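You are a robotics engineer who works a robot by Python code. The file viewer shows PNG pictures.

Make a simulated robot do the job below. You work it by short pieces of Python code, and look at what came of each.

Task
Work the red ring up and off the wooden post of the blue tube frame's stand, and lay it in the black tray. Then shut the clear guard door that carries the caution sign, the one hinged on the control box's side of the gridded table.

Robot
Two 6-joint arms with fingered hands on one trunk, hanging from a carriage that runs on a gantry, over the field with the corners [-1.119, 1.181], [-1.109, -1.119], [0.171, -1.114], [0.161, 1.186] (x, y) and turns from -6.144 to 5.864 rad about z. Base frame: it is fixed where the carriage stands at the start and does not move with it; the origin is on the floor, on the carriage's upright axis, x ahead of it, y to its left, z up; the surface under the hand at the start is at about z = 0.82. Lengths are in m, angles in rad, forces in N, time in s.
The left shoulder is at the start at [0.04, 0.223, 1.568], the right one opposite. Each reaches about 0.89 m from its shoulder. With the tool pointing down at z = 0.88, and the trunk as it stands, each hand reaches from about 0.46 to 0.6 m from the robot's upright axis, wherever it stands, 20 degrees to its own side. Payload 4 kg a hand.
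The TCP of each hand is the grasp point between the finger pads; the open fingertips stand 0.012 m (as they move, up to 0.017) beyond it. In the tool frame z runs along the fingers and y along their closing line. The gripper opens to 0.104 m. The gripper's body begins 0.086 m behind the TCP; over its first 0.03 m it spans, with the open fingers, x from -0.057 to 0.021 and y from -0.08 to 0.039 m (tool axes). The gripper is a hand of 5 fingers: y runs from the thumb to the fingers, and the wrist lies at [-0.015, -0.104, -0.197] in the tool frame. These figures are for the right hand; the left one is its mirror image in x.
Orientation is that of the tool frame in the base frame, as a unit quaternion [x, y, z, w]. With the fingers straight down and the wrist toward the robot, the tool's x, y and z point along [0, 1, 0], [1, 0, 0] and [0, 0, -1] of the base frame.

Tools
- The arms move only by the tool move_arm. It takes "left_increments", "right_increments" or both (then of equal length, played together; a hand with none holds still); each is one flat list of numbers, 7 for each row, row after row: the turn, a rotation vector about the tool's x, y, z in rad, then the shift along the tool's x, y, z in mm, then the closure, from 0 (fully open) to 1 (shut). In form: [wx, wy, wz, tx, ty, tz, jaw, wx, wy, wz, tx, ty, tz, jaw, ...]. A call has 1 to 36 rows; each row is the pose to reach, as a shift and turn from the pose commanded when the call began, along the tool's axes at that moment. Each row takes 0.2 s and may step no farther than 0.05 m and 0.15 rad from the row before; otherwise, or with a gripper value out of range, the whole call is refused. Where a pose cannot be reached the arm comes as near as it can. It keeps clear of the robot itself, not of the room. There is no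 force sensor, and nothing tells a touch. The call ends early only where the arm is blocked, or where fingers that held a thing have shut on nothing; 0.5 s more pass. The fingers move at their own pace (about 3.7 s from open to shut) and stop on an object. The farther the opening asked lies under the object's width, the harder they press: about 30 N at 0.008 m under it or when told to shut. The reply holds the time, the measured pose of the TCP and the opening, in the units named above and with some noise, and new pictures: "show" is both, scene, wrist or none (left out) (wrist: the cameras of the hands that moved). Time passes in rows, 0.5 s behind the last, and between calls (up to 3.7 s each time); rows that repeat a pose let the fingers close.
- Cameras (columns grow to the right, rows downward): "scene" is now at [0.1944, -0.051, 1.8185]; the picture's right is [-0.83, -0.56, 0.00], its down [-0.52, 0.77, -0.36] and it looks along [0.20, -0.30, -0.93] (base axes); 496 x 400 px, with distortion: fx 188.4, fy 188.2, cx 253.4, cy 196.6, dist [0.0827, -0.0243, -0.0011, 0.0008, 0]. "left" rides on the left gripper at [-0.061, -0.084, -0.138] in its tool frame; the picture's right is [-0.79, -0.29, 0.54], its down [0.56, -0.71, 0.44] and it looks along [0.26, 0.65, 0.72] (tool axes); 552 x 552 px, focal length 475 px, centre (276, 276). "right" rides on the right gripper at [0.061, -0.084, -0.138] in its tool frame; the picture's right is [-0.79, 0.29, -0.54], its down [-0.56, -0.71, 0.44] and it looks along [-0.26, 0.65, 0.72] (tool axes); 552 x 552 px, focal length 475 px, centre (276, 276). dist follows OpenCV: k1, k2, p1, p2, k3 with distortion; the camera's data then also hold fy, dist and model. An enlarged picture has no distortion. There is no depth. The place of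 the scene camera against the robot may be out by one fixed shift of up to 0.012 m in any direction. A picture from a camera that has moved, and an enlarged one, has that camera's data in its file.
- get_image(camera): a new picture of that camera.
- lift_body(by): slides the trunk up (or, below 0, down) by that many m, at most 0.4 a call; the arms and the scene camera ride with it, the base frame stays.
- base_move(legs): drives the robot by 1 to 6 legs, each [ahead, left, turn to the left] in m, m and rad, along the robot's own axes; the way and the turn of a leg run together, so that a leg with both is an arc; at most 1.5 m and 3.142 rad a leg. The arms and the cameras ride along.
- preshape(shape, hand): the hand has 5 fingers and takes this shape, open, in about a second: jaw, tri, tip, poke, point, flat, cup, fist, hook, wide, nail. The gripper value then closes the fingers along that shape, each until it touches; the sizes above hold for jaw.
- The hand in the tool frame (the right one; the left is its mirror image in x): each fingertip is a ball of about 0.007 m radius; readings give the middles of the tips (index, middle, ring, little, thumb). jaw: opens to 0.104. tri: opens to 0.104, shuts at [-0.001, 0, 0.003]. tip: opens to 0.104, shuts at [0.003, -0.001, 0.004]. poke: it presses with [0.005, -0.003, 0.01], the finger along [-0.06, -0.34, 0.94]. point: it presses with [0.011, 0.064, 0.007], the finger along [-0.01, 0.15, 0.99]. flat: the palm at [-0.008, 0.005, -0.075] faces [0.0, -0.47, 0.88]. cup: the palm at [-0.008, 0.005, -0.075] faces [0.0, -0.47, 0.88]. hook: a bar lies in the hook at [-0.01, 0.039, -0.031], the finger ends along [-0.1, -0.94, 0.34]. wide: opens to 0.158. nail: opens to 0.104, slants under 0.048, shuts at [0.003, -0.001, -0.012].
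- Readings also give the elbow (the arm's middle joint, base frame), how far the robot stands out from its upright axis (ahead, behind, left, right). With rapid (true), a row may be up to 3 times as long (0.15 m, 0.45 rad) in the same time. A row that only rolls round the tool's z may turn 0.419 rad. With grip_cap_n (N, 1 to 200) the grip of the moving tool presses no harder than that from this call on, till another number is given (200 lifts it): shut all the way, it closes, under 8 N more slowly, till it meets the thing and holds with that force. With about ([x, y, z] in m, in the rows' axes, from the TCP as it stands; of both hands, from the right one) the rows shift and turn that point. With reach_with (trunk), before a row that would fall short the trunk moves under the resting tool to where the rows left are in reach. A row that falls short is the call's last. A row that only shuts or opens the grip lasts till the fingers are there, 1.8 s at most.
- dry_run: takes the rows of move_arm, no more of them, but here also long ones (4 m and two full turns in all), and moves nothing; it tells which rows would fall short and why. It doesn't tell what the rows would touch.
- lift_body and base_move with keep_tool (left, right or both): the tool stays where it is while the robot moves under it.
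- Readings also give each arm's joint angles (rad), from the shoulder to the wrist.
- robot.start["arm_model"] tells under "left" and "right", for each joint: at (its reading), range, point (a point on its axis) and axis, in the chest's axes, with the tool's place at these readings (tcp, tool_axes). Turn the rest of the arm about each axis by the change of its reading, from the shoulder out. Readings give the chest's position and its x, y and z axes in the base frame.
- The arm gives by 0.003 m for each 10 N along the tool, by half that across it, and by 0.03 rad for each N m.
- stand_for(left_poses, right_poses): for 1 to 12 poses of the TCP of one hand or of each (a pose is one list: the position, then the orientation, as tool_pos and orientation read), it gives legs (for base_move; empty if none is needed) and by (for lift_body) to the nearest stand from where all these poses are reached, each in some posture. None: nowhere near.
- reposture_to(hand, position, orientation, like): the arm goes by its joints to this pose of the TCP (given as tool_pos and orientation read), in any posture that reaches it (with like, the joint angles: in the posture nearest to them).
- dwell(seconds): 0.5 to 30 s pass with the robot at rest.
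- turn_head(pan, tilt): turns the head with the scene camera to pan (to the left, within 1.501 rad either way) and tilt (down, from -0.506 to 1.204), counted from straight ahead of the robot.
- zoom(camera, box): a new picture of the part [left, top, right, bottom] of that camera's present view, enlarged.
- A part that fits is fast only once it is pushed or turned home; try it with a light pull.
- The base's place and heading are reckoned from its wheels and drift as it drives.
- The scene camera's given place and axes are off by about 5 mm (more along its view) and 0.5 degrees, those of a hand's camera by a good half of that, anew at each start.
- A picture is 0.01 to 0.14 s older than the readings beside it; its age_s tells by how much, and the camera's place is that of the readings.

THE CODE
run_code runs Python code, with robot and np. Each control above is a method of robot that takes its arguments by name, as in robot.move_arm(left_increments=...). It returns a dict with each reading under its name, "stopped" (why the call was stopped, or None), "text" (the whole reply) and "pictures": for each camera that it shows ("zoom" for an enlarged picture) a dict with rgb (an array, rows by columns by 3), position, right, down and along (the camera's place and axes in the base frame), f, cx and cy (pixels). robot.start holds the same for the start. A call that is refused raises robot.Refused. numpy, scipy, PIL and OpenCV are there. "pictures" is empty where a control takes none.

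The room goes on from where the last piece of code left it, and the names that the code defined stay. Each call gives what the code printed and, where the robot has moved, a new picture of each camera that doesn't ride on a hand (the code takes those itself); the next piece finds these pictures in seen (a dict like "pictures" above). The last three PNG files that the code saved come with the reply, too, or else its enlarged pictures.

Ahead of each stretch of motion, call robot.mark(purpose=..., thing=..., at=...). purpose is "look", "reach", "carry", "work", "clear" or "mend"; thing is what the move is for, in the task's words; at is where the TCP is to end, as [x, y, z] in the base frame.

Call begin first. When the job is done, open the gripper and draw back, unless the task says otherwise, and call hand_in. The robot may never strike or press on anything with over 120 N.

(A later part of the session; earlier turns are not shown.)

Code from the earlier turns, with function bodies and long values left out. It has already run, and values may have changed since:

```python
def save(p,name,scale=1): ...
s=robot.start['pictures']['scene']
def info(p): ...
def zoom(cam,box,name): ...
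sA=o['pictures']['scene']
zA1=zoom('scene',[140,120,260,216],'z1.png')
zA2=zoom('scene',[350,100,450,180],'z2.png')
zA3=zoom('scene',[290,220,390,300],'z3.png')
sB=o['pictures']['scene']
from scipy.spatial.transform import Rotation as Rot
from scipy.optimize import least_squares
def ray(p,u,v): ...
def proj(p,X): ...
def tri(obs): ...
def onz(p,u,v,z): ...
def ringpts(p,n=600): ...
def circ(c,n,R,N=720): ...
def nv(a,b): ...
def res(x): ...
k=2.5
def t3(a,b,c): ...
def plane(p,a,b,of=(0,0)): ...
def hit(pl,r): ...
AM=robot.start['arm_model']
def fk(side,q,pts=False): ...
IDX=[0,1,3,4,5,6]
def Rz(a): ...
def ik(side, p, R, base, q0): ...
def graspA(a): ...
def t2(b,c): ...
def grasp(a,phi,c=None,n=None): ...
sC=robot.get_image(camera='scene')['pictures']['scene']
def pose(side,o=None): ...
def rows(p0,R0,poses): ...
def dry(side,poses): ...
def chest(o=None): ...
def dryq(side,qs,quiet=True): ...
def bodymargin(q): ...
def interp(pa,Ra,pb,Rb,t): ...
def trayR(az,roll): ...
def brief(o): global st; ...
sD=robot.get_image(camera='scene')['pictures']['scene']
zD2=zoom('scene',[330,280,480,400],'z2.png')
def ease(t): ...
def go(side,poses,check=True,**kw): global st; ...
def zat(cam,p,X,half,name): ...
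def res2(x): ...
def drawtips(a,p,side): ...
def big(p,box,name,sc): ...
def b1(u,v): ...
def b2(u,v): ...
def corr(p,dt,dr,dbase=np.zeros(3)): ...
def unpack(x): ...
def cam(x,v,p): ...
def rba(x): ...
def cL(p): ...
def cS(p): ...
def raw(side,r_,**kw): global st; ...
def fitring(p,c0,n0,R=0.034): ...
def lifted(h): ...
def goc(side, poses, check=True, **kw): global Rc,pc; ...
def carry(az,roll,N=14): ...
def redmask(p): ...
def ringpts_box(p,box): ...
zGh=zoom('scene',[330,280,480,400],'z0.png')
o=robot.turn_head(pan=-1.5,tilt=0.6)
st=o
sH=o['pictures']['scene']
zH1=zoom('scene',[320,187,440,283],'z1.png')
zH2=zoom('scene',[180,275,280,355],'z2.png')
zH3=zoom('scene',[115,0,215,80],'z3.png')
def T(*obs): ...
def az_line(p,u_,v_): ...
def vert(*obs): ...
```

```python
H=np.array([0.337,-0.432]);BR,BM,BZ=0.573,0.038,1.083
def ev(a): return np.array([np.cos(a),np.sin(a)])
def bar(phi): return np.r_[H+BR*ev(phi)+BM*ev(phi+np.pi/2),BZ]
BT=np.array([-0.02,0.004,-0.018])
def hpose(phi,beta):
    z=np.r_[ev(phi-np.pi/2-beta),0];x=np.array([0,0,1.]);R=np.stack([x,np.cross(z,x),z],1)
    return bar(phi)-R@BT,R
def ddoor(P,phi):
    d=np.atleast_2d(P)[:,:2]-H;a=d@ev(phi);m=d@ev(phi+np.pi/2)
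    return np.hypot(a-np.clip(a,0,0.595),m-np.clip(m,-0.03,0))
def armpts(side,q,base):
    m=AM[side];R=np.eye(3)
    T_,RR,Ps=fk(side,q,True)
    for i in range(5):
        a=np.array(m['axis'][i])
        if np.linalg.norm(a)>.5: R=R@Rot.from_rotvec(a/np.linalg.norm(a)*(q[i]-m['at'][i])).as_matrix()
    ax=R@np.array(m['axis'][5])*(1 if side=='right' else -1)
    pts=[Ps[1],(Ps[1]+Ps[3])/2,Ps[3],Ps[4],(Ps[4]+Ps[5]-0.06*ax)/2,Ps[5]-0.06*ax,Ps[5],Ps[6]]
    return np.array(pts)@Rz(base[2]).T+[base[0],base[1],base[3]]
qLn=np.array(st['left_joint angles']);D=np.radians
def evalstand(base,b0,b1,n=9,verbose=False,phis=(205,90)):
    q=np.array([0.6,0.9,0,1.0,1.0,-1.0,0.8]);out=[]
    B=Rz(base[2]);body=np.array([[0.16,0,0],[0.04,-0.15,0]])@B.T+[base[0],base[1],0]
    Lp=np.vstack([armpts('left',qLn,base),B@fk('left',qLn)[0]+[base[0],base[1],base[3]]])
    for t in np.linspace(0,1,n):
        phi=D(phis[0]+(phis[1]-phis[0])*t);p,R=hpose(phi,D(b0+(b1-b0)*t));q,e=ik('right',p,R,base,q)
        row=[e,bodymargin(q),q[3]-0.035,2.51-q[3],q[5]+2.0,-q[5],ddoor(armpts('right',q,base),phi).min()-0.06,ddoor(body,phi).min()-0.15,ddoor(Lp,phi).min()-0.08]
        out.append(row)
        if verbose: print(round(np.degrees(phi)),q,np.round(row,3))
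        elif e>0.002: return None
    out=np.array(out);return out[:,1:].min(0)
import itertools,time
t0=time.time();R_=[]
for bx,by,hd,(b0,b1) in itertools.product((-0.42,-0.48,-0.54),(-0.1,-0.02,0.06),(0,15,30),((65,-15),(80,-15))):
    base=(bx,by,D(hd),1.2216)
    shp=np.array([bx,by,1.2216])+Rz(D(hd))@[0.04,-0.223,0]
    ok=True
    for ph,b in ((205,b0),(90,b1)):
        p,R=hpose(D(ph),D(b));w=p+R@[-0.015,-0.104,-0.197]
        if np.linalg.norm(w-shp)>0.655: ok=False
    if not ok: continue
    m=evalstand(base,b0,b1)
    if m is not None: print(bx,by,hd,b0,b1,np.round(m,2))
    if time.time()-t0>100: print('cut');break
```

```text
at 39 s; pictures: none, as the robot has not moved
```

```python
for ph,b in ((205,50),(205,65),(205,80),(205,95),(180,50),(150,30),(120,5),(90,0),(90,-15),(90,-30),(90,-45)):
    p,R=hpose(D(ph),D(b));print(ph,b,p,p+R@[-0.015,-0.104,-0.197])
evalstand((-0.48,0.0,D(20),1.2216),65,-35,n=12,verbose=True)
evalstand((-0.52,-0.08,D(25),1.2216),80,-35,n=12,verbose=True)
```

```text
205 50 [-0.1623 -0.6906  1.103 ] [-0.3398 -0.8252  1.088 ]
205 65 [-0.1577 -0.6922  1.103 ] [-0.364  -0.7763  1.088 ]
205 80 [-0.1538 -0.695   1.103 ] [-0.3748 -0.7228  1.088 ]
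205 95 [-0.1507 -0.6987  1.103 ] [-0.3714 -0.6683  1.088 ]
180 50 [-0.2248 -0.4554  1.103 ] [-0.4425 -0.5023  1.088 ]
150 30 [-0.1646 -0.1659  1.103 ] [-0.3873 -0.1744  1.088 ]
120 5 [0.0322 0.0565 1.103 ] [-0.1903  0.0675  1.088 ]
90 0 [0.317 0.145 1.103] [0.12  0.249 1.088]
90 -15 [0.3154 0.1495 1.103 ] [0.0981 0.199  1.088 ]
90 -30 [0.3126 0.1535 1.103 ] [0.09  0.145 1.088]
90 -45 [0.3089 0.1566 1.103 ] [0.0961 0.0908 1.088 ]
205 [ 2.0171  1.9159  0.      0.0349  1.1427 -1.928  -0.117 ] [ 0.044  2.316 -0.     2.475  0.072  1.928  0.079  0.404  0.796]
195 [ 2.1115  1.9539  0.      0.0349  1.0612 -2.0071 -0.1698] [ 0.125  2.354 -0.     2.475 -0.007  2.007  0.07   0.299  0.735]
184 [ 2.3112  1.9795  0.      0.0349  0.8762 -2.0071 -0.2452] [ 0.221  2.379 -0.     2.475 -0.007  2.007  0.07   0.194  0.63 ]
174 [ 2.6873  2.0273  0.      0.0349  0.5369 -2.0071 -0.3594] [ 0.31   2.427 -0.     2.475 -0.007  2.007  0.043  0.102  0.527]
163 [ 2.9671  2.1974  0.      0.0349  0.3172 -2.0071 -0.5261] [ 0.381  2.597 -0.     2.475 -0.007  2.007  0.08   0.047  0.43 ]
153 [ 2.9671  2.5318  0.      0.0349  0.3554 -2.0071 -0.7697] [ 0.441  2.932 -0.     2.475 -0.007  2.007  0.118  0.052  0.349]
142 [ 2.9671  2.5656  0.      0.0349  0.2711 -2.0071 -0.8365] [ 0.497  2.966 -0.     2.475 -0.007  2.007  0.205  0.081  0.288]
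132 [ 2.9671  2.5656  0.      0.0349  0.2337 -2.0071 -0.8715] [ 0.561  2.966 -0.     2.475 -0.007  2.007  0.31   0.123  0.251]
121 [ 2.9671  2.5656  0.      0.0349  0.2338 -2.0071 -0.9001] [ 0.63   2.966 -0.     2.475 -0.007  2.007  0.418  0.208  0.237]
111 [ 2.9671  2.5656  0.      0.0349  0.2569 -2.0071 -0.9266] [ 0.701  2.966 -0.     2.475 -0.007  2.007  0.513  0.31   0.262]
100 [ 2.9671  2.5656  0.      0.0349  0.2945 -2.0071 -0.9528] [ 0.771  2.966 -0.     2.475 -0.007  2.007  0.579  0.417  0.332]
90 [ 2.9671  2.5656  0.      0.0349  0.3414 -2.0071 -0.9806] [ 0.837  2.966 -0.     2.475 -0.007  2.007  0.578  0.517  0.425]
205 [ 2.1109  1.9697  0.      0.0349  1.1361 -1.8995 -0.1747] [ 0.124  2.37  -0.     2.475  0.101  1.899  0.084  0.351  0.772]
195 [ 2.2369  2.0149  0.      0.0349  1.0431 -2.0071 -0.237 ] [ 0.197  2.415 -0.     2.475 -0.007  2.007  0.083  0.244  0.68 ]
184 [ 2.4976  2.0594  0.      0.0349  0.8293 -2.0071 -0.3406] [ 0.282  2.459 -0.     2.475 -0.007  2.007  0.063  0.144  0.575]
174 [ 2.922   2.1865  0.      0.0349  0.5113 -2.0071 -0.5246] [ 0.36   2.586 -0.     2.475 -0.007  2.007  0.057  0.068  0.474]
163 [ 2.9671  2.4396  0.      0.0349  0.4856 -2.0071 -0.7217] [ 0.421  2.84  -0.     2.475 -0.007  2.007  0.097  0.047  0.383]
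153 [ 2.9671  2.5656  0.      0.0349  0.3929 -2.0071 -0.841 ] [ 0.475  2.966 -0.     2.475 -0.007  2.007  0.164  0.081  0.315]
142 [ 2.9671  2.5656  0.      0.0349  0.3089 -2.0071 -0.8777] [ 0.537  2.966 -0.     2.475 -0.007  2.007  0.263  0.098  0.264]
132 [ 2.9671  2.5656  0.      0.0349  0.2766 -2.0071 -0.9073] [ 0.604  2.966 -0.     2.475 -0.007  2.007  0.37   0.166  0.235]
121 [ 2.9671  2.5656  0.      0.0349  0.2773 -2.0071 -0.9334] [ 0.674  2.966 -0.     2.475 -0.007  2.007  0.474  0.262  0.241]
111 [ 2.9671  2.5656  0.      0.0349  0.2989 -2.0071 -0.9583] [ 0.745  2.966 -0.     2.475 -0.007  2.007  0.559  0.368  0.293]
100 [ 2.9671  2.5656  0.      0.0349  0.334  -2.0071 -0.9834] [ 0.813  2.966 -0.     2.475 -0.007  2.007  0.585  0.474  0.378]
90 [ 2.9671  2.5656  0.      0.0349  0.3779 -2.0071 -1.0097] [ 0.877  2.966 -0.     2.475 -0.007  2.007  0.582  0.562  0.472]
at 39 s; pictures: none, as the robot has not moved
```

```python
def beta(phi_deg): return D(np.interp(phi_deg,[90,205],[-15,62]))
seeds=[np.array([0.3,0.4,0,1.5,0.3,-0.6,1.3]),np.array([0.6,0.9,0,1.0,1.0,-1.0,0.8]),np.array([0.0,0.6,0,1.8,1.3,-0.9,0.5])]
def track(base,phis,q,verbose=False):
    out=[];B=Rz(base[2]);body=np.array([[0.16,0,0],[0.04,-0.15,0]])@B.T+[base[0],base[1],0]
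    Lp=np.vstack([armpts('left',qLn,base),B@fk('left',qLn)[0]+[base[0],base[1],base[3]]])
    for ph in phis:
        phi=D(ph);p,R=hpose(phi,beta(ph));q,e=ik('right',p,R,base,q)
        row=[e,bodymargin(q),ddoor(armpts('right',q,base),phi).min()-0.06,ddoor(body,phi).min()-0.15,ddoor(Lp,phi).min()-0.08]
        if verbose: print(round(ph),np.round(q,2),np.round(row,3))
    return q
for A,Bs,hz,pm in [((-0.72,-0.10,10),(-0.54,0.28,8),1.2216,160),((-0.72,-0.12,12),(-0.53,0.28,10),1.32,160)]:
    print(A,Bs,hz)
    bA=(A[0],A[1],D(A[2]),hz);bB=(Bs[0],Bs[1],D(Bs[2]),hz)
    q=track(bA,np.linspace(205,pm,6),seeds[1],True)
    for t in (0.25,.5,.75): q=track(tuple(np.array(bA)*(1-t)+np.array(bB)*t),[pm],q,True)
    q=track(bB,np.linspace(pm,90,8),q,True)
```

```text
(-0.72, -0.1, 10) (-0.54, 0.28, 8) 1.2216
205 [ 0.2   1.37  0.    0.72  2.86 -1.12 -0.02] [0.052 1.544 0.092 0.455 0.725]
196 [ 0.14  1.37  0.    0.89  2.86 -1.13 -0.  ] [0.112 1.532 0.123 0.375 0.662]
187 [ 0.01  1.42  0.    1.27  2.86 -0.84  0.07] [0.158 1.545 0.122 0.311 0.575]
178 [-0.77  1.97  0.    2.51  2.5   1.63  0.73] [0.064 2.089 0.053 0.272 0.483]
169 [-0.95  2.57  0.    2.51  2.74  1.91  1.13] [0.031 2.686 0.074 0.237 0.398]
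160 [-0.84  2.57  0.    2.51  2.64  1.67  1.09] [0.064 2.686 0.127 0.223 0.318]
160 [-1.02  2.57  0.    2.51  2.72  2.01  1.14] [0.047 2.686 0.069 0.227 0.397]
160 [-1.05  1.94  0.    2.51  2.19  1.91  0.75] [0.082 2.06  0.05  0.235 0.476]
160 [-1.15  1.73  0.    2.49  2.04  2.01  0.72] [0.128 1.851 0.056 0.245 0.558]
160 [-1.15  1.38  0.    1.57  1.33  1.68  1.62] [0.153 1.498 0.071 0.281 0.642]
150 [-1.15  1.7   0.    2.51  2.03  2.01  0.68] [0.124 1.82  0.066 0.25  0.559]
140 [-1.03  2.08  0.    2.51  2.4   2.01  0.83] [0.074 2.196 0.061 0.256 0.49 ]
130 [-0.94  2.55  0.    2.51  2.86  1.95  1.15] [0.027 2.671 0.102 0.286 0.437]
120 [-0.76  2.57  0.    2.42  2.86  1.56  1.13] [0.065 2.686 0.153 0.325 0.411]
110 [-0.74  2.57  0.    2.21  2.75  1.26  1.2 ] [0.125 2.686 0.192 0.394 0.417]
100 [-0.8   2.57  0.    1.97  2.58  1.05  1.36] [0.185 2.686 0.214 0.483 0.456]
90 [-0.88  2.57  0.    1.7   2.38  0.87  1.61] [0.244 2.686 0.22  0.582 0.525]
(-0.72, -0.12, 12) (-0.53, 0.28, 10) 1.32
205 [ 0.22  1.2   0.    0.52  2.86 -1.24 -0.23] [0.05  1.377 0.093 0.439 0.723]
196 [ 0.14  1.17  0.    0.69  2.86 -1.26 -0.23] [0.11  1.332 0.125 0.36  0.659]
187 [-0.1   1.25  0.    1.24  2.86 -0.8  -0.1 ] [0.153 1.37  0.109 0.298 0.568]
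178 [-1.02  1.78  0.    2.37  2.17  1.47  0.77] [0.023 1.903 0.078 0.262 0.478]
169 [-1.15  2.49  0.    2.49  2.62  1.91  1.06] [0.019 2.613 0.102 0.23  0.393]
160 [-1.11  2.57  0.    2.48  2.55  1.81  1.06] [0.077 2.686 0.152 0.219 0.315]
160 [-1.15  2.29  0.    2.51  2.44  1.86  0.91] [0.026 2.405 0.102 0.221 0.395]
160 [-1.15  1.65  0.    2.5   2.04  1.65  0.63] [0.035 1.772 0.083 0.223 0.477]
160 [-1.15  1.26  0.    2.16  1.59  1.44  0.94] [0.082 1.38  0.058 0.233 0.562]
160 [-1.15  1.18  0.    1.59  1.23  1.5   1.56] [0.1   1.296 0.078 0.273 0.649]
150 [-1.15  1.24  0.    2.19  1.64  1.47  0.88] [0.083 1.361 0.063 0.24  0.568]
140 [-1.15  1.71  0.    2.51  2.14  1.76  0.64] [0.031 1.827 0.096 0.244 0.501]
130 [-0.6   1.14  0.    2.51  2.39  1.15  0.06] [0.002 1.261 0.113 0.283 0.451]
120 [-0.19  0.54  0.    2.34  2.58  0.89 -0.61] [0.    0.658 0.118 0.319 0.424]
110 [ 0.09  0.2   0.    2.06  2.52  0.77 -0.88] [0.    0.343 0.122 0.387 0.429]
100 [ 0.36  0.05  0.    1.7   2.33  0.69 -0.84] [0.    0.264 0.126 0.475 0.466]
90 [ 0.7  -0.01  0.    1.19  2.01  0.64 -0.54] [0.    0.314 0.129 0.574 0.534]
at 39 s; pictures: none, as the robot has not moved
```

```python
def fkb(side,Q):
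    m=AM[side];n=len(Q);R=np.tile(np.eye(3),(n,1,1));t=np.zeros((n,3));Ps=[];ax=None
    for j,i in enumerate(IDX):
        p=np.array(m['point'][i]);a=np.array(m['axis'][i]);a=a/np.linalg.norm(a);Ps.append(R@p+t)
        K=np.array([[0,-a[2],a[1]],[a[2],0,-a[0]],[-a[1],a[0],0]]);th=(Q[:,j]-m['at'][i])[:,None,None]
        Ri=np.eye(3)+np.sin(th)*K+(1-np.cos(th))*(K@K)
        t=(R@(p-Ri@p)[...,None])[...,0]+t;R=R@Ri
    return R@np.array(m['tcp'])+t,R@np.array(m['tool_axes']).T,np.stack(Ps,1)
def Rzb(a):
    c,s_=np.cos(a),np.sin(a);M=np.zeros((len(a),3,3));M[:,0,0]=c;M[:,0,1]=-s_;M[:,1,0]=s_;M[:,1,1]=c;M[:,2,2]=1;return M
RG=np.array(AM['right']['range'])[IDX];pos_=lambda v:np.maximum(v,0)
def setup(x,pm,n1=5,n2=3,n3=7):
    A,B,hz=x[:3],x[3:6],x[6];Q=x[7:].reshape(-1,6)
    ph=D(np.r_[np.linspace(205,pm,n1),[pm]*n2,np.linspace(pm,90,n3+1)[1:]]);t=np.r_[[0]*n1,np.arange(1,n2+1)/n2,[1]*n3][:,None]
    bs=A*(1-t)+B*t;M=Rzb(bs[:,2]);o_=np.c_[bs[:,:2],np.full(len(t),hz)]
    T_,R,Ps=fkb('right',Q);T_=(M@T_[...,None])[...,0]+o_;R=M@R;Ps=np.einsum('nij,nkj->nki',M,Ps)+o_[:,None]
    be=(ph-np.pi/2-np.arctan2(R[:,1,2],R[:,0,2])+np.pi)%(2*np.pi)-np.pi
    return A,B,hz,Q,ph,bs,T_,R,Ps,be
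def ropt(x,pm,sg,n1=5,n2=3):
    A,B,hz,Q,ph,bs,T_,R,Ps,be=setup(x,pm)
    Bp=np.array([bar(p) for p in ph]);out=[100*(T_+R@BT-Bp).ravel(),15*R[:,:2,0].ravel(),20*np.diff(be[n1-1:n1+n2]),20*pos_(be-D(70)),20*pos_(D(-15)-be),1.0*np.diff(be)]
    out+=[10*pos_(RG[:,0]+[.15,.1,.45,.2,.15,.2]-Q).ravel(),10*pos_(Q-RG[:,1]+[.2,1.2,.15,.2,.15,.2]).ravel(),5*pos_(0.4-sg*Q[:,4])]
    out+=[10*pos_(np.interp(Q[:,0],[-0.3,0,0.4,0.6,0.8,1.0],[0,-0.12,-0.228,-0.30,-0.36,-0.40])+0.08-Q[:,1])]
    out+=[0.3*np.diff(Q,axis=0).ravel(),[1.5,1.5,0.8]*(B-A),[0.8,0.8,0.4]*(A-[0.054,-0.05,0]),[1.0*(hz-1.2216)]]
    return np.concatenate(out)
best={}
for sg in (-1,1):
  for pm in (165,150,135):
    q0=[0.3,0.4,1.5,0.3,-0.6,1.0] if sg<0 else [0.1,0.4,1.8,-2.0,0.7,2.5]
    for q0 in ([q0] if sg<0 else [q0,[0.1,0.4,1.8,2.3,0.7,-0.7]]):
        x0=np.r_[-0.75,-0.2,0.1,-0.55,0.25,0.1,1.25,np.tile(q0,15)]
        f=least_squares(ropt,x0,args=(pm,sg),max_nfev=40);best[(sg,pm,q0[3])]=f.x
        print(sg,pm,q0[3],round(f.cost,2),f.x[:7],np.round(np.degrees(setup(f.x,pm)[-1][[0,4,-1]])))
```

```text
-1 165 0.3 5.11 [-0.9541 -0.1567  0.1276 -0.4162  0.5912 -0.5998  1.2633] [ 70.  70. -15.]
-1 150 0.3 1.48 [-0.7915 -0.0491  0.0752 -0.4583  0.4772 -0.3261  0.8352] [ 70.  19. -15.]
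-1 135 0.3 1.66 [-0.8586 -0.0418  0.0675 -0.5032  0.4865 -0.3159  1.0183] [ 70. -15. -15.]
1 165 -2.0 10.44 [-0.9288 -0.2362  0.189  -0.4312  0.3447 -0.1536  1.3924] [70. 11. 40.]
1 165 2.3 2.16 [-0.9127 -0.2696  0.4282 -0.4754  0.4614 -0.3142  1.358 ] [ 70.  70. -11.]
1 150 -2.0 6.05 [-0.9229 -0.1678  0.4239 -0.3054  0.4718 -0.3305  1.3754] [ 70. -15.  49.]
1 150 2.3 1.2 [-0.8562 -0.1691  0.55   -0.5464  0.1964  0.3289  1.4353] [ 70.  52. -15.]
1 135 -2.0 6.63 [-0.69   -0.0161  0.1869 -0.2042  0.5416 -0.4381  1.3889] [ 70. -15.  57.]
1 135 2.3 0.94 [-0.7827 -0.1766  0.4778 -0.5285  0.0673  0.5721  1.4466] [ 70.   1. -15.]
at 39 s; pictures: none, as the robot has not moved
```

```python
for key in [(1,135,2.3),(1,150,2.3),(-1,135,0.3)]:
    A,B,hz,Q,ph,bs,T_,R,Ps,be=setup(best[key],key[1]);print(key,A,B,hz)
    for i in range(len(Q)):
        q=np.zeros(7);q[IDX]=Q[i];b_=(*bs[i],hz)
        print(round(np.degrees(ph[i])),round(np.degrees(be[i])),np.round(Q[i],2),np.round(Ps[i,2],2),np.round(Ps[i,4],2),round(ddoor(armpts('right',q,b_),ph[i]).min(),2),np.round(R[i,:2,0],2))
```

```text
(1, 135, 2.3) [-0.7827 -0.1766  0.4778] [-0.5285  0.0673  0.5721] 1.4466192083983929
205 70 [-0.78  1.13  1.25  1.31  0.88  1.67] [-0.58 -0.67  1.32] [-0.37 -0.76  1.09] 0.13 [0. 0.]
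188 58 [-1.    1.25  1.94  1.93  1.17  0.91] [-0.56 -0.68  1.36] [-0.43 -0.57  1.09] 0.14 [-0. -0.]
170 39 [-0.61  0.7   2.16  2.01  0.79  0.17] [-0.65 -0.61  1.21] [-0.44 -0.4   1.09] 0.15 [ 0. -0.]
152 21 [-0.21  0.15  2.    2.13  0.5  -0.45] [-0.66 -0.42  1.11] [-0.39 -0.24  1.09] 0.17 [-0. -0.]
135 1 [ 0.22 -0.1   1.52  1.91  0.4  -0.48] [-0.57 -0.28  1.12] [-0.3  -0.1   1.09] 0.18 [0. 0.]
135 1 [-0.13  0.02  1.93  2.09  0.45 -0.54] [-0.56 -0.28  1.1 ] [-0.3  -0.1   1.09] 0.18 [-0. -0.]
135 1 [-0.49  0.16  2.21  1.97  0.53 -0.29] [-0.55 -0.3   1.13] [-0.3  -0.1   1.09] 0.18 [-0. -0.]
135 1 [-0.87  0.24  2.36  1.6   0.62  0.15] [-0.53 -0.29  1.21] [-0.3  -0.1   1.09] 0.18 [0. 0.]
129 -5 [-0.67  0.2   2.31  1.81  0.59 -0.1 ] [-0.49 -0.26  1.16] [-0.26 -0.05  1.09] 0.18 [0. 0.]
122 -9 [-0.46  0.15  2.2   1.94  0.6  -0.28] [-0.45 -0.21  1.13] [-0.21 -0.    1.09] 0.19 [-0. -0.]
116 -13 [-0.26  0.09  2.06  1.98  0.63 -0.38] [-0.41 -0.16  1.11] [-0.15  0.04  1.09] 0.19 [-0. -0.]
109 -15 [-0.05  0.05  1.87  1.93  0.68 -0.39] [-0.36 -0.11  1.1 ] [-0.1   0.09  1.09] 0.19 [-0. -0.]
103 -15 [ 0.16  0.01  1.62  1.81  0.76 -0.31] [-0.3  -0.06  1.11] [-0.04  0.13  1.09] 0.19 [-0. -0.]
96 -14 [ 0.42 -0.01  1.27  1.66  0.86 -0.15] [-0.23 -0.01  1.14] [0.03 0.17 1.09] 0.19 [-0.  0.]
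90 -15 [ 0.79 -0.    0.63  1.46  0.97  0.18] [-0.15  0.05  1.23] [0.1  0.2  1.09] 0.19 [ 0. -0.]
(1, 150, 2.3) [-0.8562 -0.1691  0.55  ] [-0.5464  0.1964  0.3289] 1.435349819688452
205 70 [-0.51  1.04  0.92  0.99  0.78  1.95] [-0.6  -0.62  1.27] [-0.37 -0.76  1.09] 0.13 [0. 0.]
191 69 [-0.97  1.37  1.75  2.16  1.19  1.03] [-0.56 -0.65  1.37] [-0.43 -0.59  1.09] 0.13 [-0.01 -0.  ]
178 64 [-0.58  0.95  2.04  2.25  1.19  0.3 ] [-0.63 -0.62  1.25] [-0.44 -0.42  1.09] 0.14 [-0.  0.]
164 58 [-0.2   0.35  2.01  2.03  1.08 -0.24] [-0.67 -0.46  1.11] [-0.43 -0.25  1.09] 0.14 [-0. -0.]
150 52 [ 0.17 -0.06  1.65  1.65  1.06 -0.28] [-0.64 -0.27  1.1 ] [-0.37 -0.1   1.09] 0.15 [ 0. -0.]
150 52 [-0.22  0.04  2.07  1.79  1.02 -0.33] [-0.65 -0.26  1.09] [-0.37 -0.1   1.09] 0.14 [ 0. -0.]
150 52 [-0.61  0.31  2.3   1.87  1.11 -0.11] [-0.63 -0.27  1.15] [-0.37 -0.1   1.09] 0.15 [-0.  0.]
150 52 [-1.02  0.71  2.35  1.86  1.35  0.34] [-0.56 -0.28  1.27] [-0.37 -0.1   1.09] 0.14 [-0.  0.]
141 36 [-0.84  0.51  2.36  1.84  1.06  0.13] [-0.58 -0.23  1.21] [-0.34 -0.05  1.09] 0.16 [0. 0.]
133 22 [-0.63  0.34  2.31  1.92  0.84 -0.11] [-0.56 -0.16  1.15] [-0.29 -0.    1.09] 0.17 [0. 0.]
124 10 [-0.4   0.21  2.19  2.02  0.7  -0.32] [-0.51 -0.1   1.11] [-0.23  0.05  1.09] 0.18 [-0.  0.]
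116 1 [-0.16  0.11  1.99  2.06  0.64 -0.45] [-0.45 -0.05  1.09] [-0.15  0.09  1.09] 0.18 [-0.  0.]
107 -6 [ 0.1   0.03  1.73  1.97  0.62 -0.44] [-0.37  0.01  1.1 ] [-0.08  0.13  1.09] 0.18 [-0.  0.]
99 -10 [ 0.39 -0.02  1.34  1.75  0.68 -0.26] [-0.29  0.06  1.13] [0.01 0.18 1.09] 0.19 [-0.  0.]
90 -15 [ 0.88 -0.05  0.48  1.34  0.77  0.28] [-0.17  0.11  1.24] [0.1  0.2  1.09] 0.19 [ 0. -0.]
(-1, 135, 0.3) [-0.8586 -0.0418  0.0675] [-0.5032  0.4865 -0.3159] 1.018343419232454
205 70 [ 1.4   0.92  0.63  1.36 -1.    0.62] [-0.58 -0.52  1.01] [-0.37 -0.76  1.09] 0.13 [-0. -0.]
188 46 [ 0.48  1.29  1.71  1.43 -0.51  1.51] [-0.71 -0.59  0.95] [-0.42 -0.62  1.09] 0.15 [0. 0.]
170 24 [ 0.62  0.81  2.06  0.83 -0.92  1.8 ] [-0.63 -0.5   0.84] [-0.42 -0.46  1.09] 0.17 [-0.  0.]
152 3 [ 0.84  0.03  1.96  0.37 -1.25  1.47] [-0.53 -0.25  0.81] [-0.37 -0.3   1.09] 0.18 [-0. -0.]
135 -15 [ 1.04 -0.31  1.43  0.08 -0.93  1.37] [-0.51 -0.14  0.88] [-0.28 -0.16  1.09] 0.19 [ 0. -0.]
135 -15 [ 0.86 -0.07  1.94  0.43 -1.28  1.39] [-0.43 -0.08  0.82] [-0.28 -0.15  1.09] 0.19 [-0. -0.]
135 -15 [ 0.7   0.59  2.12  1.04 -1.08  1.61] [-0.46 -0.14  0.82] [-0.28 -0.15  1.09] 0.19 [-0.  0.]
135 -15 [ 0.58  1.22  1.84  2.02 -0.75  1.09] [-0.55 -0.07  0.94] [-0.28 -0.15  1.09] 0.19 [0. 0.]
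129 -15 [ 0.65  0.9   2.    1.38 -0.86  1.5 ] [-0.47 -0.04  0.87] [-0.24 -0.09  1.09] 0.19 [-0.  0.]
122 -15 [ 0.76  0.5   2.02  0.91 -1.11  1.57] [-0.37  0.03  0.82] [-0.2  -0.02  1.09] 0.19 [-0. -0.]
116 -15 [ 0.84  0.16  1.94  0.53 -1.21  1.49] [-0.29  0.13  0.82] [-0.15  0.03  1.09] 0.19 [-0. -0.]
109 -15 [ 0.92 -0.09  1.77  0.22 -1.14  1.42] [-0.25  0.2   0.83] [-0.1   0.08  1.09] 0.19 [-0. -0.]
103 -14 [ 1.   -0.24  1.51 -0.07 -0.94  1.48] [-0.23  0.25  0.86] [-0.04  0.13  1.09] 0.19 [-0. -0.]
96 -14 [ 1.13 -0.3   1.12 -0.39 -0.7   1.74] [-0.21  0.26  0.9 ] [0.03 0.17 1.09] 0.19 [-0. -0.]
90 -15 [ 1.37 -0.29  0.48 -0.93 -0.44  2.4 ] [-0.19  0.25  0.98] [0.1  0.2  1.09] 0.19 [ 0. -0.]
at 39 s; pictures: none, as the robot has not moved
```

```python
def ropt2(x,pm):
    r1=ropt(x[:-6],pm,1);A,B,hz,Q,ph,bs,T_,R,Ps,be=setup(x[:-6],pm)
    q=x[-6:][None];Tp,Rp,_=fkb('right',q);M=Rz(A[2]);Tp=M@Tp[0]+[A[0],A[1],hz];Rp=M@Rp[0]
    return np.r_[r1,100*(Tp-(T_[0]-0.08*R[0][:,2])),10*(Rp-R[0]).ravel(),10*pos_(RG[:,0]+[.15,.1,.45,.2,.15,.2]-q[0]),10*pos_(q[0]-RG[:,1]+[.2,1.2,.15,.2,.15,.2]),5*pos_(0.4-q[0,4]),30*pos_(be[0]-D(65)),0.2*(q[0]-Q[0]),4*pos_(0.75-Q[-1,2])]
for pm in (145,135,128):
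    x0=best[(1,135,2.3)];f=least_squares(ropt2,np.r_[x0,x0[7:13]],args=(pm,),max_nfev=50);best[pm]=f.x
    A,B,hz,Q,ph,bs,T_,R,Ps,be=setup(f.x[:-6],pm);print(pm,round(f.cost,2),A,B,hz,'pre',np.round(f.x[-6:],2))
    for i in range(len(Q)): print('  ',round(np.degrees(ph[i])),round(np.degrees(be[i])),np.round(Q[i],2))
print('room corner',onz(sH,1058/k,556/k,0),onz(sH,1235/k,745/k,0),onz(sA,1235/k,895/k,0),'left door end',onz(sB,30/k,43/k,1.735))
```

```text
145 0.89 [-0.8063 -0.2475  0.769 ] [-0.5695  0.0333  1.125 ] 1.509845746853656 pre [-0.77  0.79  0.72  1.01  1.19  2.02]
   205 65 [-0.81  0.88  1.01  1.2   1.05  1.78]
   190 61 [-1.01  0.93  1.76  1.82  1.2   0.97]
   175 55 [-0.7   0.59  2.    1.89  1.16  0.35]
   160 50 [-0.27  0.12  1.87  1.7   1.1  -0.03]
   145 44 [ 0.23 -0.09  1.33  1.48  1.25  0.01]
   145 44 [-0.21  0.04  1.83  1.62  1.35 -0.04]
   145 44 [-0.63  0.13  2.09  1.67  1.53  0.12]
   145 44 [-1.01  0.08  2.15  1.64  1.62  0.43]
   137 36 [-0.83  0.14  2.14  1.69  1.65  0.26]
   129 27 [-0.64  0.24  2.08  1.78  1.67  0.14]
   121 19 [-0.45  0.34  1.96  1.89  1.68  0.08]
   114 11 [-0.26  0.43  1.78  1.99  1.63  0.07]
   106 2 [-0.07  0.49  1.54  2.06  1.53  0.09]
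   98 -6 [0.15 0.53 1.23 2.07 1.36 0.15]
   90 -15 [0.45 0.54 0.74 1.94 1.12 0.31]
135 0.85 [-0.7515 -0.2284  0.7135] [-0.5336  0.0253  1.0502] 1.5278732635199574 pre [-0.69  0.72  0.58  0.85  1.28  2.09]
   205 65 [-0.8   0.81  0.99  1.08  1.09  1.81]
   188 48 [-1.01  0.78  1.71  1.41  1.05  1.12]
   170 33 [-0.75  0.45  1.98  1.52  0.79  0.54]
   152 18 [-0.34  0.08  1.87  1.58  0.61  0.08]
   135 4 [ 0.17 -0.09  1.35  1.43  0.67  0.07]
   135 4 [-0.23  0.05  1.79  1.6   0.77  0.03]
   135 4 [-0.61  0.13  2.02  1.55  0.94  0.21]
   135 4 [-0.95  0.08  2.07  1.37  1.09  0.51]
   129 1 [-0.79  0.15  2.07  1.54  1.14  0.33]
   122 -1 [-0.6   0.22  2.    1.69  1.21  0.19]
   116 -4 [-0.42  0.29  1.89  1.8   1.27  0.12]
   109 -6 [-0.23  0.34  1.72  1.88  1.3   0.09]
   103 -9 [-0.03  0.38  1.5   1.92  1.29  0.1 ]
   96 -12 [0.19 0.4  1.21 1.92 1.25 0.15]
   90 -15 [0.48 0.41 0.75 1.81 1.14 0.31]
128 0.9 [-0.7348 -0.2048  0.6434] [-0.5144  0.0222  0.9332] 1.5203057606212984 pre [-0.62  0.74  0.51  0.75  1.3   2.15]
   205 65 [-0.77  0.83  0.98  1.    1.08  1.85]
   186 43 [-1.01  0.79  1.74  1.31  1.    1.17]
   166 24 [-0.72  0.42  2.01  1.43  0.63  0.56]
   147 5 [-0.27  0.07  1.84  1.62  0.4   0.01]
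   128 -5 [ 0.34 -0.13  1.13  1.31  0.6   0.16]
   128 -5 [-0.07 -0.01  1.65  1.58  0.63 -0.03]
   128 -5 [-0.43  0.08  1.95  1.59  0.76  0.07]
   128 -5 [-0.77  0.08  2.09  1.42  0.89  0.32]
   123 -7 [-0.6   0.12  2.04  1.57  0.96  0.17]
   117 -8 [-0.44  0.15  1.95  1.67  1.03  0.07]
   112 -9 [-0.26  0.18  1.82  1.74  1.09  0.02]
   106 -10 [-0.09  0.21  1.66  1.78  1.14  0.01]
   101 -11 [0.09 0.24 1.45 1.79 1.16 0.04]
   95 -13 [0.29 0.26 1.17 1.78 1.16 0.11]
   90 -15 [0.55 0.27 0.75 1.69 1.13 0.28]
room corner [-1.5869 -1.9822  0.    ] [-1.5587 -1.1195  0.    ] [-1.5633 -0.8734  0.    ] left door end [0.0084 1.2831 1.735 ]
at 39 s; pictures: none, as the robot has not moved
```

```python
pm=135
f=least_squares(lambda x:np.r_[ropt2(x,pm),20*(x[2]-x[5]),5*pos_(0.2-x[7:-6].reshape(-1,6)[7,1]),3*pos_(0.55-x[7:-6].reshape(-1,6)[:,4])],best[135],max_nfev=60);xo=f.x
A,B,hz,Q,ph,bs,T_,R,Ps,be=setup(xo[:-6],pm);print(round(f.cost,2),A,B,hz,'pre',np.round(xo[-6:],2))
for i in range(len(Q)): print('  ',round(np.degrees(ph[i])),round(np.degrees(be[i])),np.round(Q[i],2))
def leg(cur,goal):
    th=goal[2]-cur[2];d=Rz(-cur[2]-th/2)[:2,:2]@(np.array(goal[:2])-cur[:2])
    if abs(th)>1e-4: d*=(th/2)/np.sin(th/2)
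    return [float(d[0]),float(d[1]),float(th)]
cur=np.array(st['robot x, y, heading']);L=leg(cur,A);print(L)
qRn=np.array(st['right_joint angles']);c=cur.copy()
for i in range(100):
    c[:2]+=Rz(c[2]+L[2]/200)[:2,:2]@np.array(L[:2])/100;c[2]+=L[2]/100
    if i%10==9 or i==4:
        b_=(*c,1.2216);PR=armpts('right',qRn,b_);print(np.round(c,2),'Rwrist',np.round(PR[6],3),'door',round(ddoor(PR,D(205)).min(),2),'Ltcp',np.round(Rz(c[2])@fk('left',qLn)[0]+[c[0],c[1],1.2216],2))
print('frame tube ends',T((sC,245/k,684/k),(sB,624/k,512/k),(sD,5/k,568/k)),T((sC,188/k,580/k),(sB,652/k,432/k)))
```

```text
0.91 [-0.759  -0.2162  0.678 ] [-0.5159  0.1217  0.679 ] 1.5180298723369465 pre [-0.64  0.76  0.55  0.8   1.27  2.13]
   205 65 [-0.77  0.84  0.97  1.04  1.06  1.84]
   188 46 [-1.01  0.84  1.71  1.41  1.04  1.16]
   170 30 [-0.75  0.52  1.99  1.55  0.76  0.56]
   152 16 [-0.34  0.14  1.89  1.67  0.55  0.04]
   135 0 [ 0.15 -0.06  1.41  1.51  0.55  0.01]
   135 0 [-0.24  0.05  1.83  1.64  0.56 -0.02]
   135 0 [-0.61  0.17  2.04  1.51  0.64  0.25]
   135 0 [-0.95  0.25  2.08  1.23  0.8   0.66]
   129 -2 [-0.78  0.22  2.09  1.44  0.77  0.4 ]
   122 -4 [-0.59  0.19  2.03  1.6   0.79  0.19]
   116 -6 [-0.38  0.17  1.92  1.69  0.83  0.05]
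   109 -8 [-0.18  0.15  1.76  1.73  0.88 -0.01]
   103 -10 [ 0.04  0.15  1.54  1.72  0.93 -0.01]
   96 -12 [0.27 0.15 1.24 1.68 0.96 0.07]
   90 -15 [0.58 0.16 0.75 1.54 0.96 0.29]
[-0.8389061132447947, 0.11387006518259027, 0.6800194278725582]
[ 0.01 -0.04  0.03] Rwrist [ 0.366 -0.287  1.157] door 0.12 Ltcp [0.53 0.25 0.96]
[-0.03 -0.04  0.07] Rwrist [ 0.332 -0.272  1.157] door 0.13 Ltcp [0.48 0.28 0.96]
[-0.11 -0.04  0.13] Rwrist [ 0.262 -0.243  1.157] door 0.17 Ltcp [0.37 0.31 0.96]
[-0.2  -0.04  0.2 ] Rwrist [ 0.191 -0.22   1.157] door 0.22 Ltcp [0.26 0.34 0.96]
[-0.28 -0.05  0.27] Rwrist [ 0.118 -0.202  1.157] door 0.27 Ltcp [0.15 0.36 0.96]
[-0.37 -0.06  0.34] Rwrist [ 0.044 -0.188  1.157] door 0.31 Ltcp [0.04 0.38 0.96]
[-0.45 -0.08  0.41] Rwrist [-0.031 -0.18   1.157] door 0.35 Ltcp [-0.08  0.38  0.96]
[-0.53 -0.11  0.47] Rwrist [-0.106 -0.177  1.157] door 0.39 Ltcp [-0.19  0.38  0.96]
[-0.61 -0.14  0.54] Rwrist [-0.181 -0.179  1.157] door 0.42 Ltcp [-0.3   0.37  0.96]
[-0.69 -0.17  0.61] Rwrist [-0.256 -0.186  1.157] door 0.44 Ltcp [-0.42  0.36  0.96]
[-0.76 -0.22  0.68] Rwrist [-0.33  -0.198  1.157] door 0.46 Ltcp [-0.53  0.33  0.96]
frame tube ends (array([0.5423, 0.6319, 1.0252]), [0.0026, 0.0014, 0.0016]) (array([0.6343, 0.6654, 1.1922]), [0.0004, 0.0004])
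at 39 s; pictures: none, as the robot has not moved
```

```python
robot.mark(purpose='reach',thing='handle of the clear guard door',at=[float(v) for v in hpose(D(205),D(65))[0]])
o=robot.base_move(legs=[L]);brief(o)
sI=robot.get_image(camera='scene')['pictures']['scene'];save(sI,'sI.png',2.5)
zI1=zat('scene',sI,bar(D(205))+[0,0,-0.1],65,'z1.png');save(zI1,'z1.png',2)
```

```text
t: 44.0
left_tool_pos: [-0.5202, 0.3293, 0.957]
left_orientation: [0.283, 0.959, -0.034, -0.009]
left_width: 0.0505
left_fingertips: [[-0.0087, 0.033, 0.004], [0.0103, 0.0335, 0.0045], [0.0262, -0.0067, -0.0552], [0.0422, -0.0109, -0.0622], [-0.0001, -0.0338, 0.0033]]
left_joint angles: [0.492, -0.065, 0.0, 1.976, -0.248, -1.904, 0.183]
left_elbow: [-0.6985, 0.0805, 0.9327]
right_tool_pos: [-0.2496, -0.1239, 0.9591]
right_orientation: [0.43, 0.903, -0.001, 0.0]
right_width: 0.1039
right_fingertips: [[0.0114, 0.0581, 0.0026], [-0.0099, 0.0583, 0.004], [-0.0315, 0.0587, 0.0001], [-0.0549, 0.055, -0.0176], [-0.0001, -0.0586, 0.0017]]
right_joint angles: [0.319, -0.192, 0.0, 2.313, -0.197, -1.974, -0.14]
right_elbow: [-0.5166, -0.2332, 0.9107]
trunk travel left (down, up): [-0.394, 0.406]
robot x, y, heading: [-0.7502, -0.2195, 0.685]
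stands out: [0.591, 0.094, 0.35, 0.302]
chest position: [-0.751, -0.2211, 1.2217]
head pan, tilt: [-1.497, 0.602]
stopped: None
z1.png (394, 496, 3) {'position': [-0.5572, -0.1941, 1.522], 'right': [-0.7288, -0.6848, 0.0003], 'down': [-0.3877, 0.4122, -0.8245], 'along': [0.5644, -0.601, -0.5659], 'f': 712.8, 'cx': 194.4, 'cy': 130.3, 'age_s': 0.028}
at 44 s; pictures: scene, sI.png, z1.png
```

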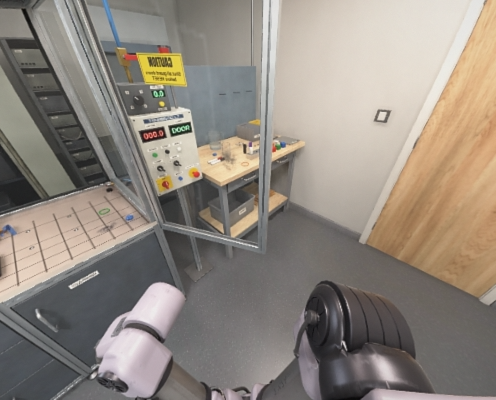

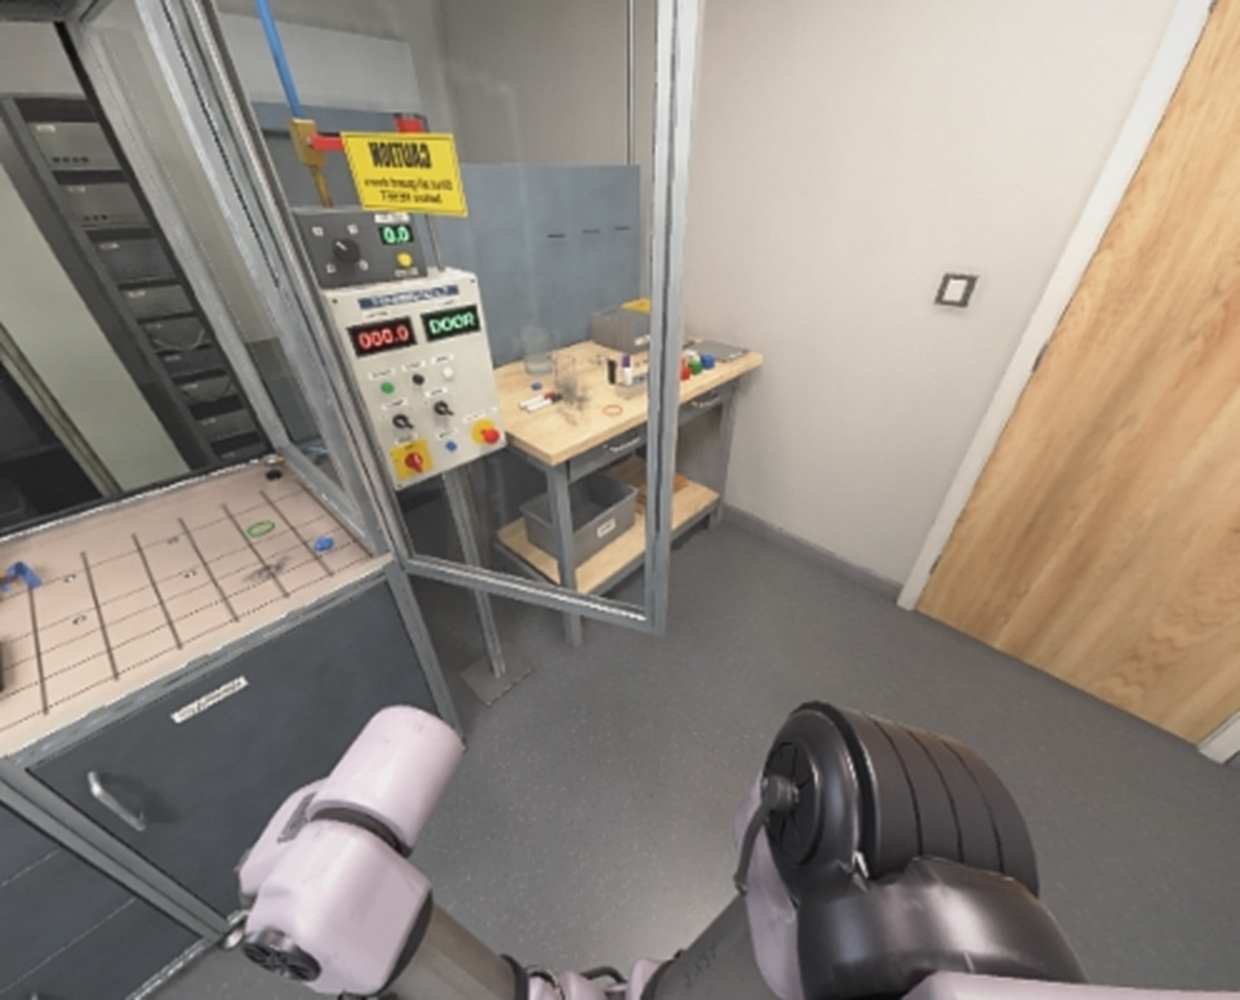

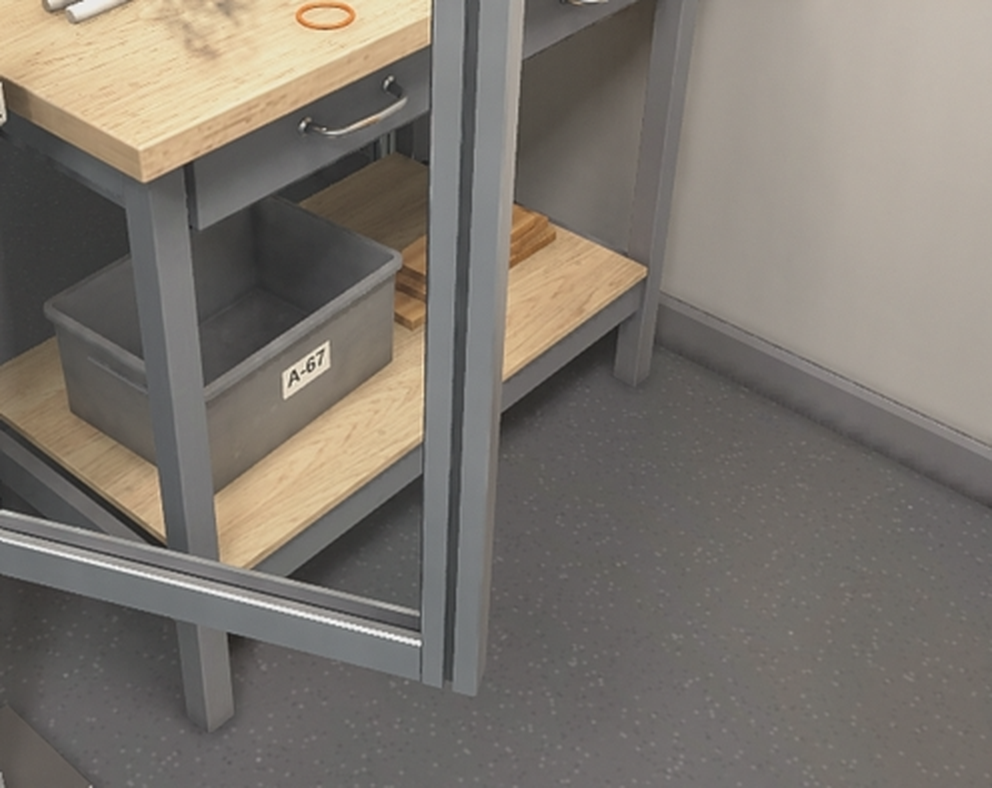

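```python
zI2=zoom('scene',[115,185,195,249],'z2.png');save(zI2,'z2.png',2)
o=robot.lift_body(by=1.518-st['chest position'][2]);brief(o)
sJ=robot.get_image(camera='scene')['pictures']['scene']
zJ1=zat('scene',sJ,[-0.2,-0.66,1.70],45,'z1.png');save(zJ1,'z1.png',2)
zJ2=zat('scene',sJ,[0.33,-0.42,1.66],45,'z3.png');save(zJ2,'z3.png',2)
```

```text
z2.png (394, 496, 3) {'position': [-0.5572, -0.1941, 1.522], 'right': [-0.7288, -0.6848, 0.0003], 'down': [-0.3877, 0.4122, -0.8245], 'along': [0.5644, -0.601, -0.5659], 'f': 1170.8, 'cx': 843.0, 'cy': 71.6, 'age_s': 0.028}
t: 48.1
left_tool_pos: [-0.5197, 0.3294, 1.2522]
left_orientation: [0.283, 0.959, -0.034, -0.009]
left_width: 0.0505
left_fingertips: [[-0.0087, 0.033, 0.004], [0.0103, 0.0335, 0.0045], [0.0262, -0.0067, -0.0552], [0.0422, -0.0109, -0.0622], [-0.0001, -0.0338, 0.0033]]
left_joint angles: [0.492, -0.065, 0.0, 1.976, -0.246, -1.904, 0.183]
left_elbow: [-0.6996, 0.0779, 1.2299]
right_tool_pos: [-0.2496, -0.1245, 1.2554]
right_orientation: [0.43, 0.903, -0.001, 0.0]
right_width: 0.1039
right_fingertips: [[0.0114, 0.0581, 0.0026], [-0.0099, 0.0583, 0.004], [-0.0315, 0.0587, 0.0001], [-0.0549, 0.055, -0.0176], [-0.0001, -0.0586, 0.0017]]
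right_joint angles: [0.321, -0.192, 0.0, 2.311, -0.197, -1.974, -0.14]
right_elbow: [-0.5134, -0.233, 1.2047]
trunk travel left (down, up): [-0.691, 0.109]
robot x, y, heading: [-0.7503, -0.2196, 0.685]
stands out: [0.591, 0.094, 0.35, 0.302]
chest position: [-0.7485, -0.222, 1.5168]
head pan, tilt: [-1.497, 0.602]
stopped: None
z1.png (394, 496, 3) {'position': [-0.5571, -0.1941, 1.8177], 'right': [-0.7287, -0.6848, -0.0001], 'down': [-0.3874, 0.4123, -0.8245], 'along': [0.5647, -0.6008, -0.5658], 'f': 1050.9, 'cx': 140.7, 'cy': 644.0, 'age_s': 0.042}
z3.png (394, 496, 3) {'position': [-0.5571, -0.1941, 1.8177], 'right': [-0.7287, -0.6848, -0.0001], 'down': [-0.3874, 0.4123, -0.8245], 'along': [0.5647, -0.6008, -0.5658], 'f': 1062.7, 'cx': 966.4, 'cy': 648.8, 'age_s': 0.042}
at 48 s; pictures: scene, z2.png, z1.png, z3.png
```

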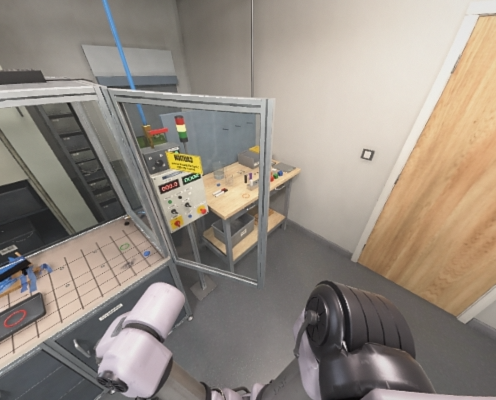

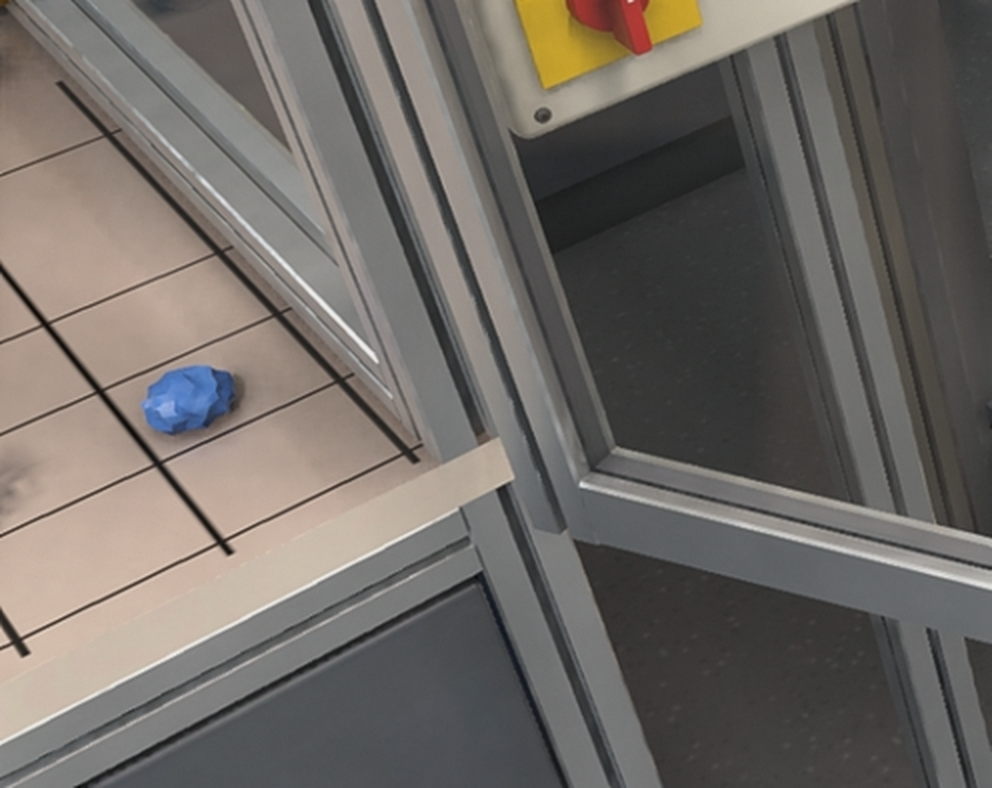

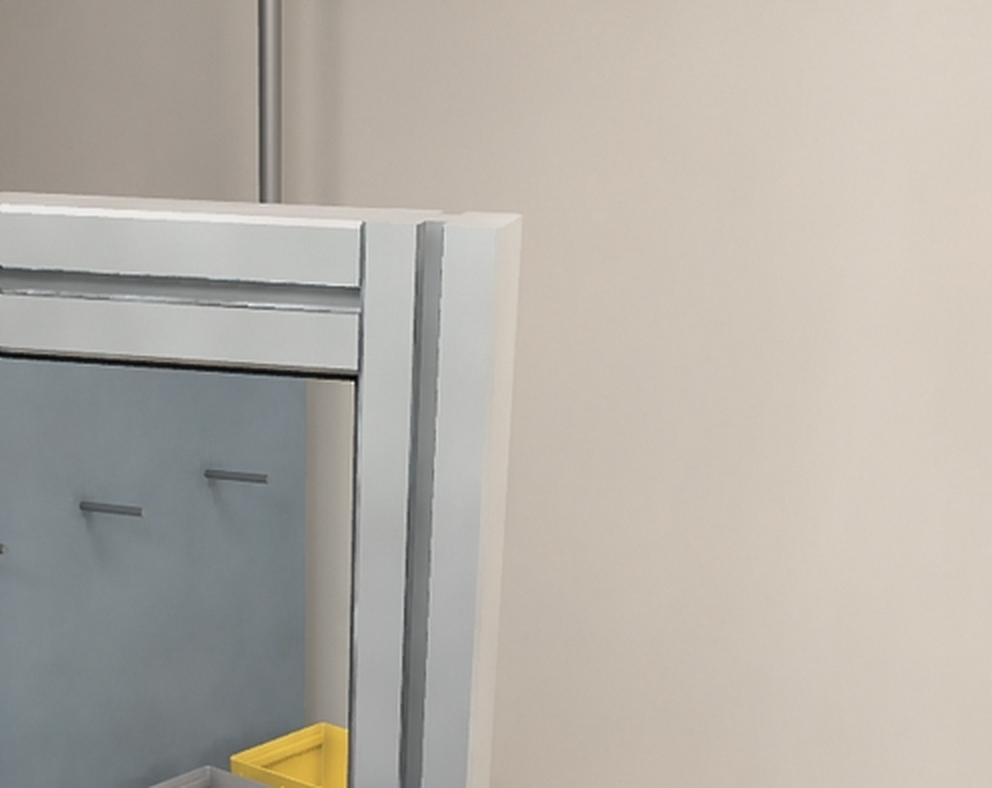

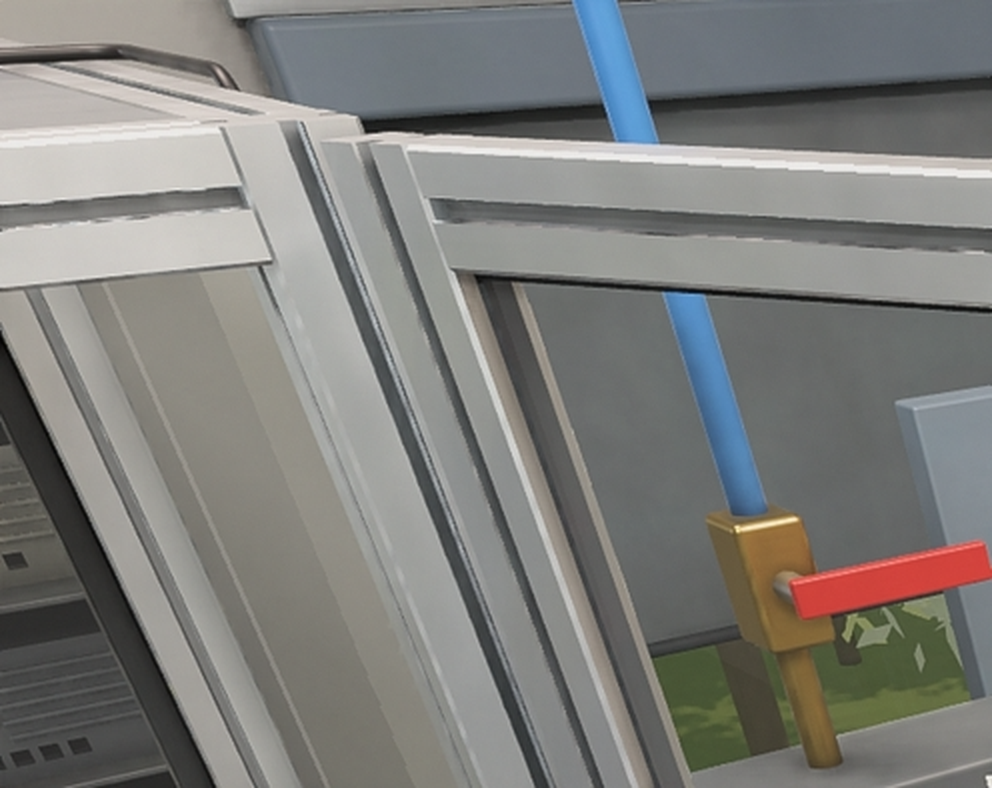

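```python
zJ3=zat('scene',sJ,[-0.2,-0.66,0.86],35,'z1.png');save(zJ3,'z1.png',2)
zJ4=zat('scene',sJ,[0.33,-0.42,0.84],35,'z2.png');save(zJ4,'z2.png',2)
print('free top inner',T((zA2,403,122),(zJ1,248,113.5)))
print('free top joint',T((zA2,352,128),(zJ1,181,110.5)))
print('free bottom inner',T((zH1,201,366),(zI1,238,348)))
print('free bottom joint',T((zH1,177,376),(zI1,210,341)))
print('hinge top inner',T((zA1,198,141),(zJ2,160,70.5)))
print('hinge bottom inner',T((zH2,235,308),(zGh,176,263),(zI2,268,263)))
print('hinge bottom joint',T((zH2,286,285),(zI2,300,272)))
```

```text
z1.png (394, 496, 3) {'position': [-0.5571, -0.1941, 1.8177], 'right': [-0.7287, -0.6848, -0.0001], 'down': [-0.3874, 0.4123, -0.8245], 'along': [0.5647, -0.6008, -0.5658], 'f': 1349.3, 'cx': 173.2, 'cy': -403.6, 'age_s': 0.042}
z2.png (394, 496, 3) {'position': [-0.5571, -0.1941, 1.8177], 'right': [-0.7287, -0.6848, -0.0001], 'down': [-0.3874, 0.4123, -0.8245], 'along': [0.5647, -0.6008, -0.5658], 'f': 1319.8, 'cx': 791.4, 'cy': -208.1, 'age_s': 0.042}
free top inner (array([-0.2044, -0.6492,  1.736 ]), [0.0006, 0.0006])
free top joint (array([-0.1729, -0.6352,  1.7357]), [0.0006, 0.0006])
free bottom inner (array([-0.2073, -0.6503,  0.7982]), [0.0008, 0.0008])
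free bottom joint (array([-0.1766, -0.6335,  0.8021]), [0.0019, 0.0019])
hinge top inner (array([ 0.3204, -0.3983,  1.7355]), [0.0012, 0.0012])
hinge bottom inner (array([ 0.3221, -0.3998,  0.7968]), [0.0012, 0.0005, 0.0009])
hinge bottom joint (array([ 0.2902, -0.4142,  0.7979]), [0.0016, 0.0016])
at 48 s; pictures: z1.png, z2.png
```

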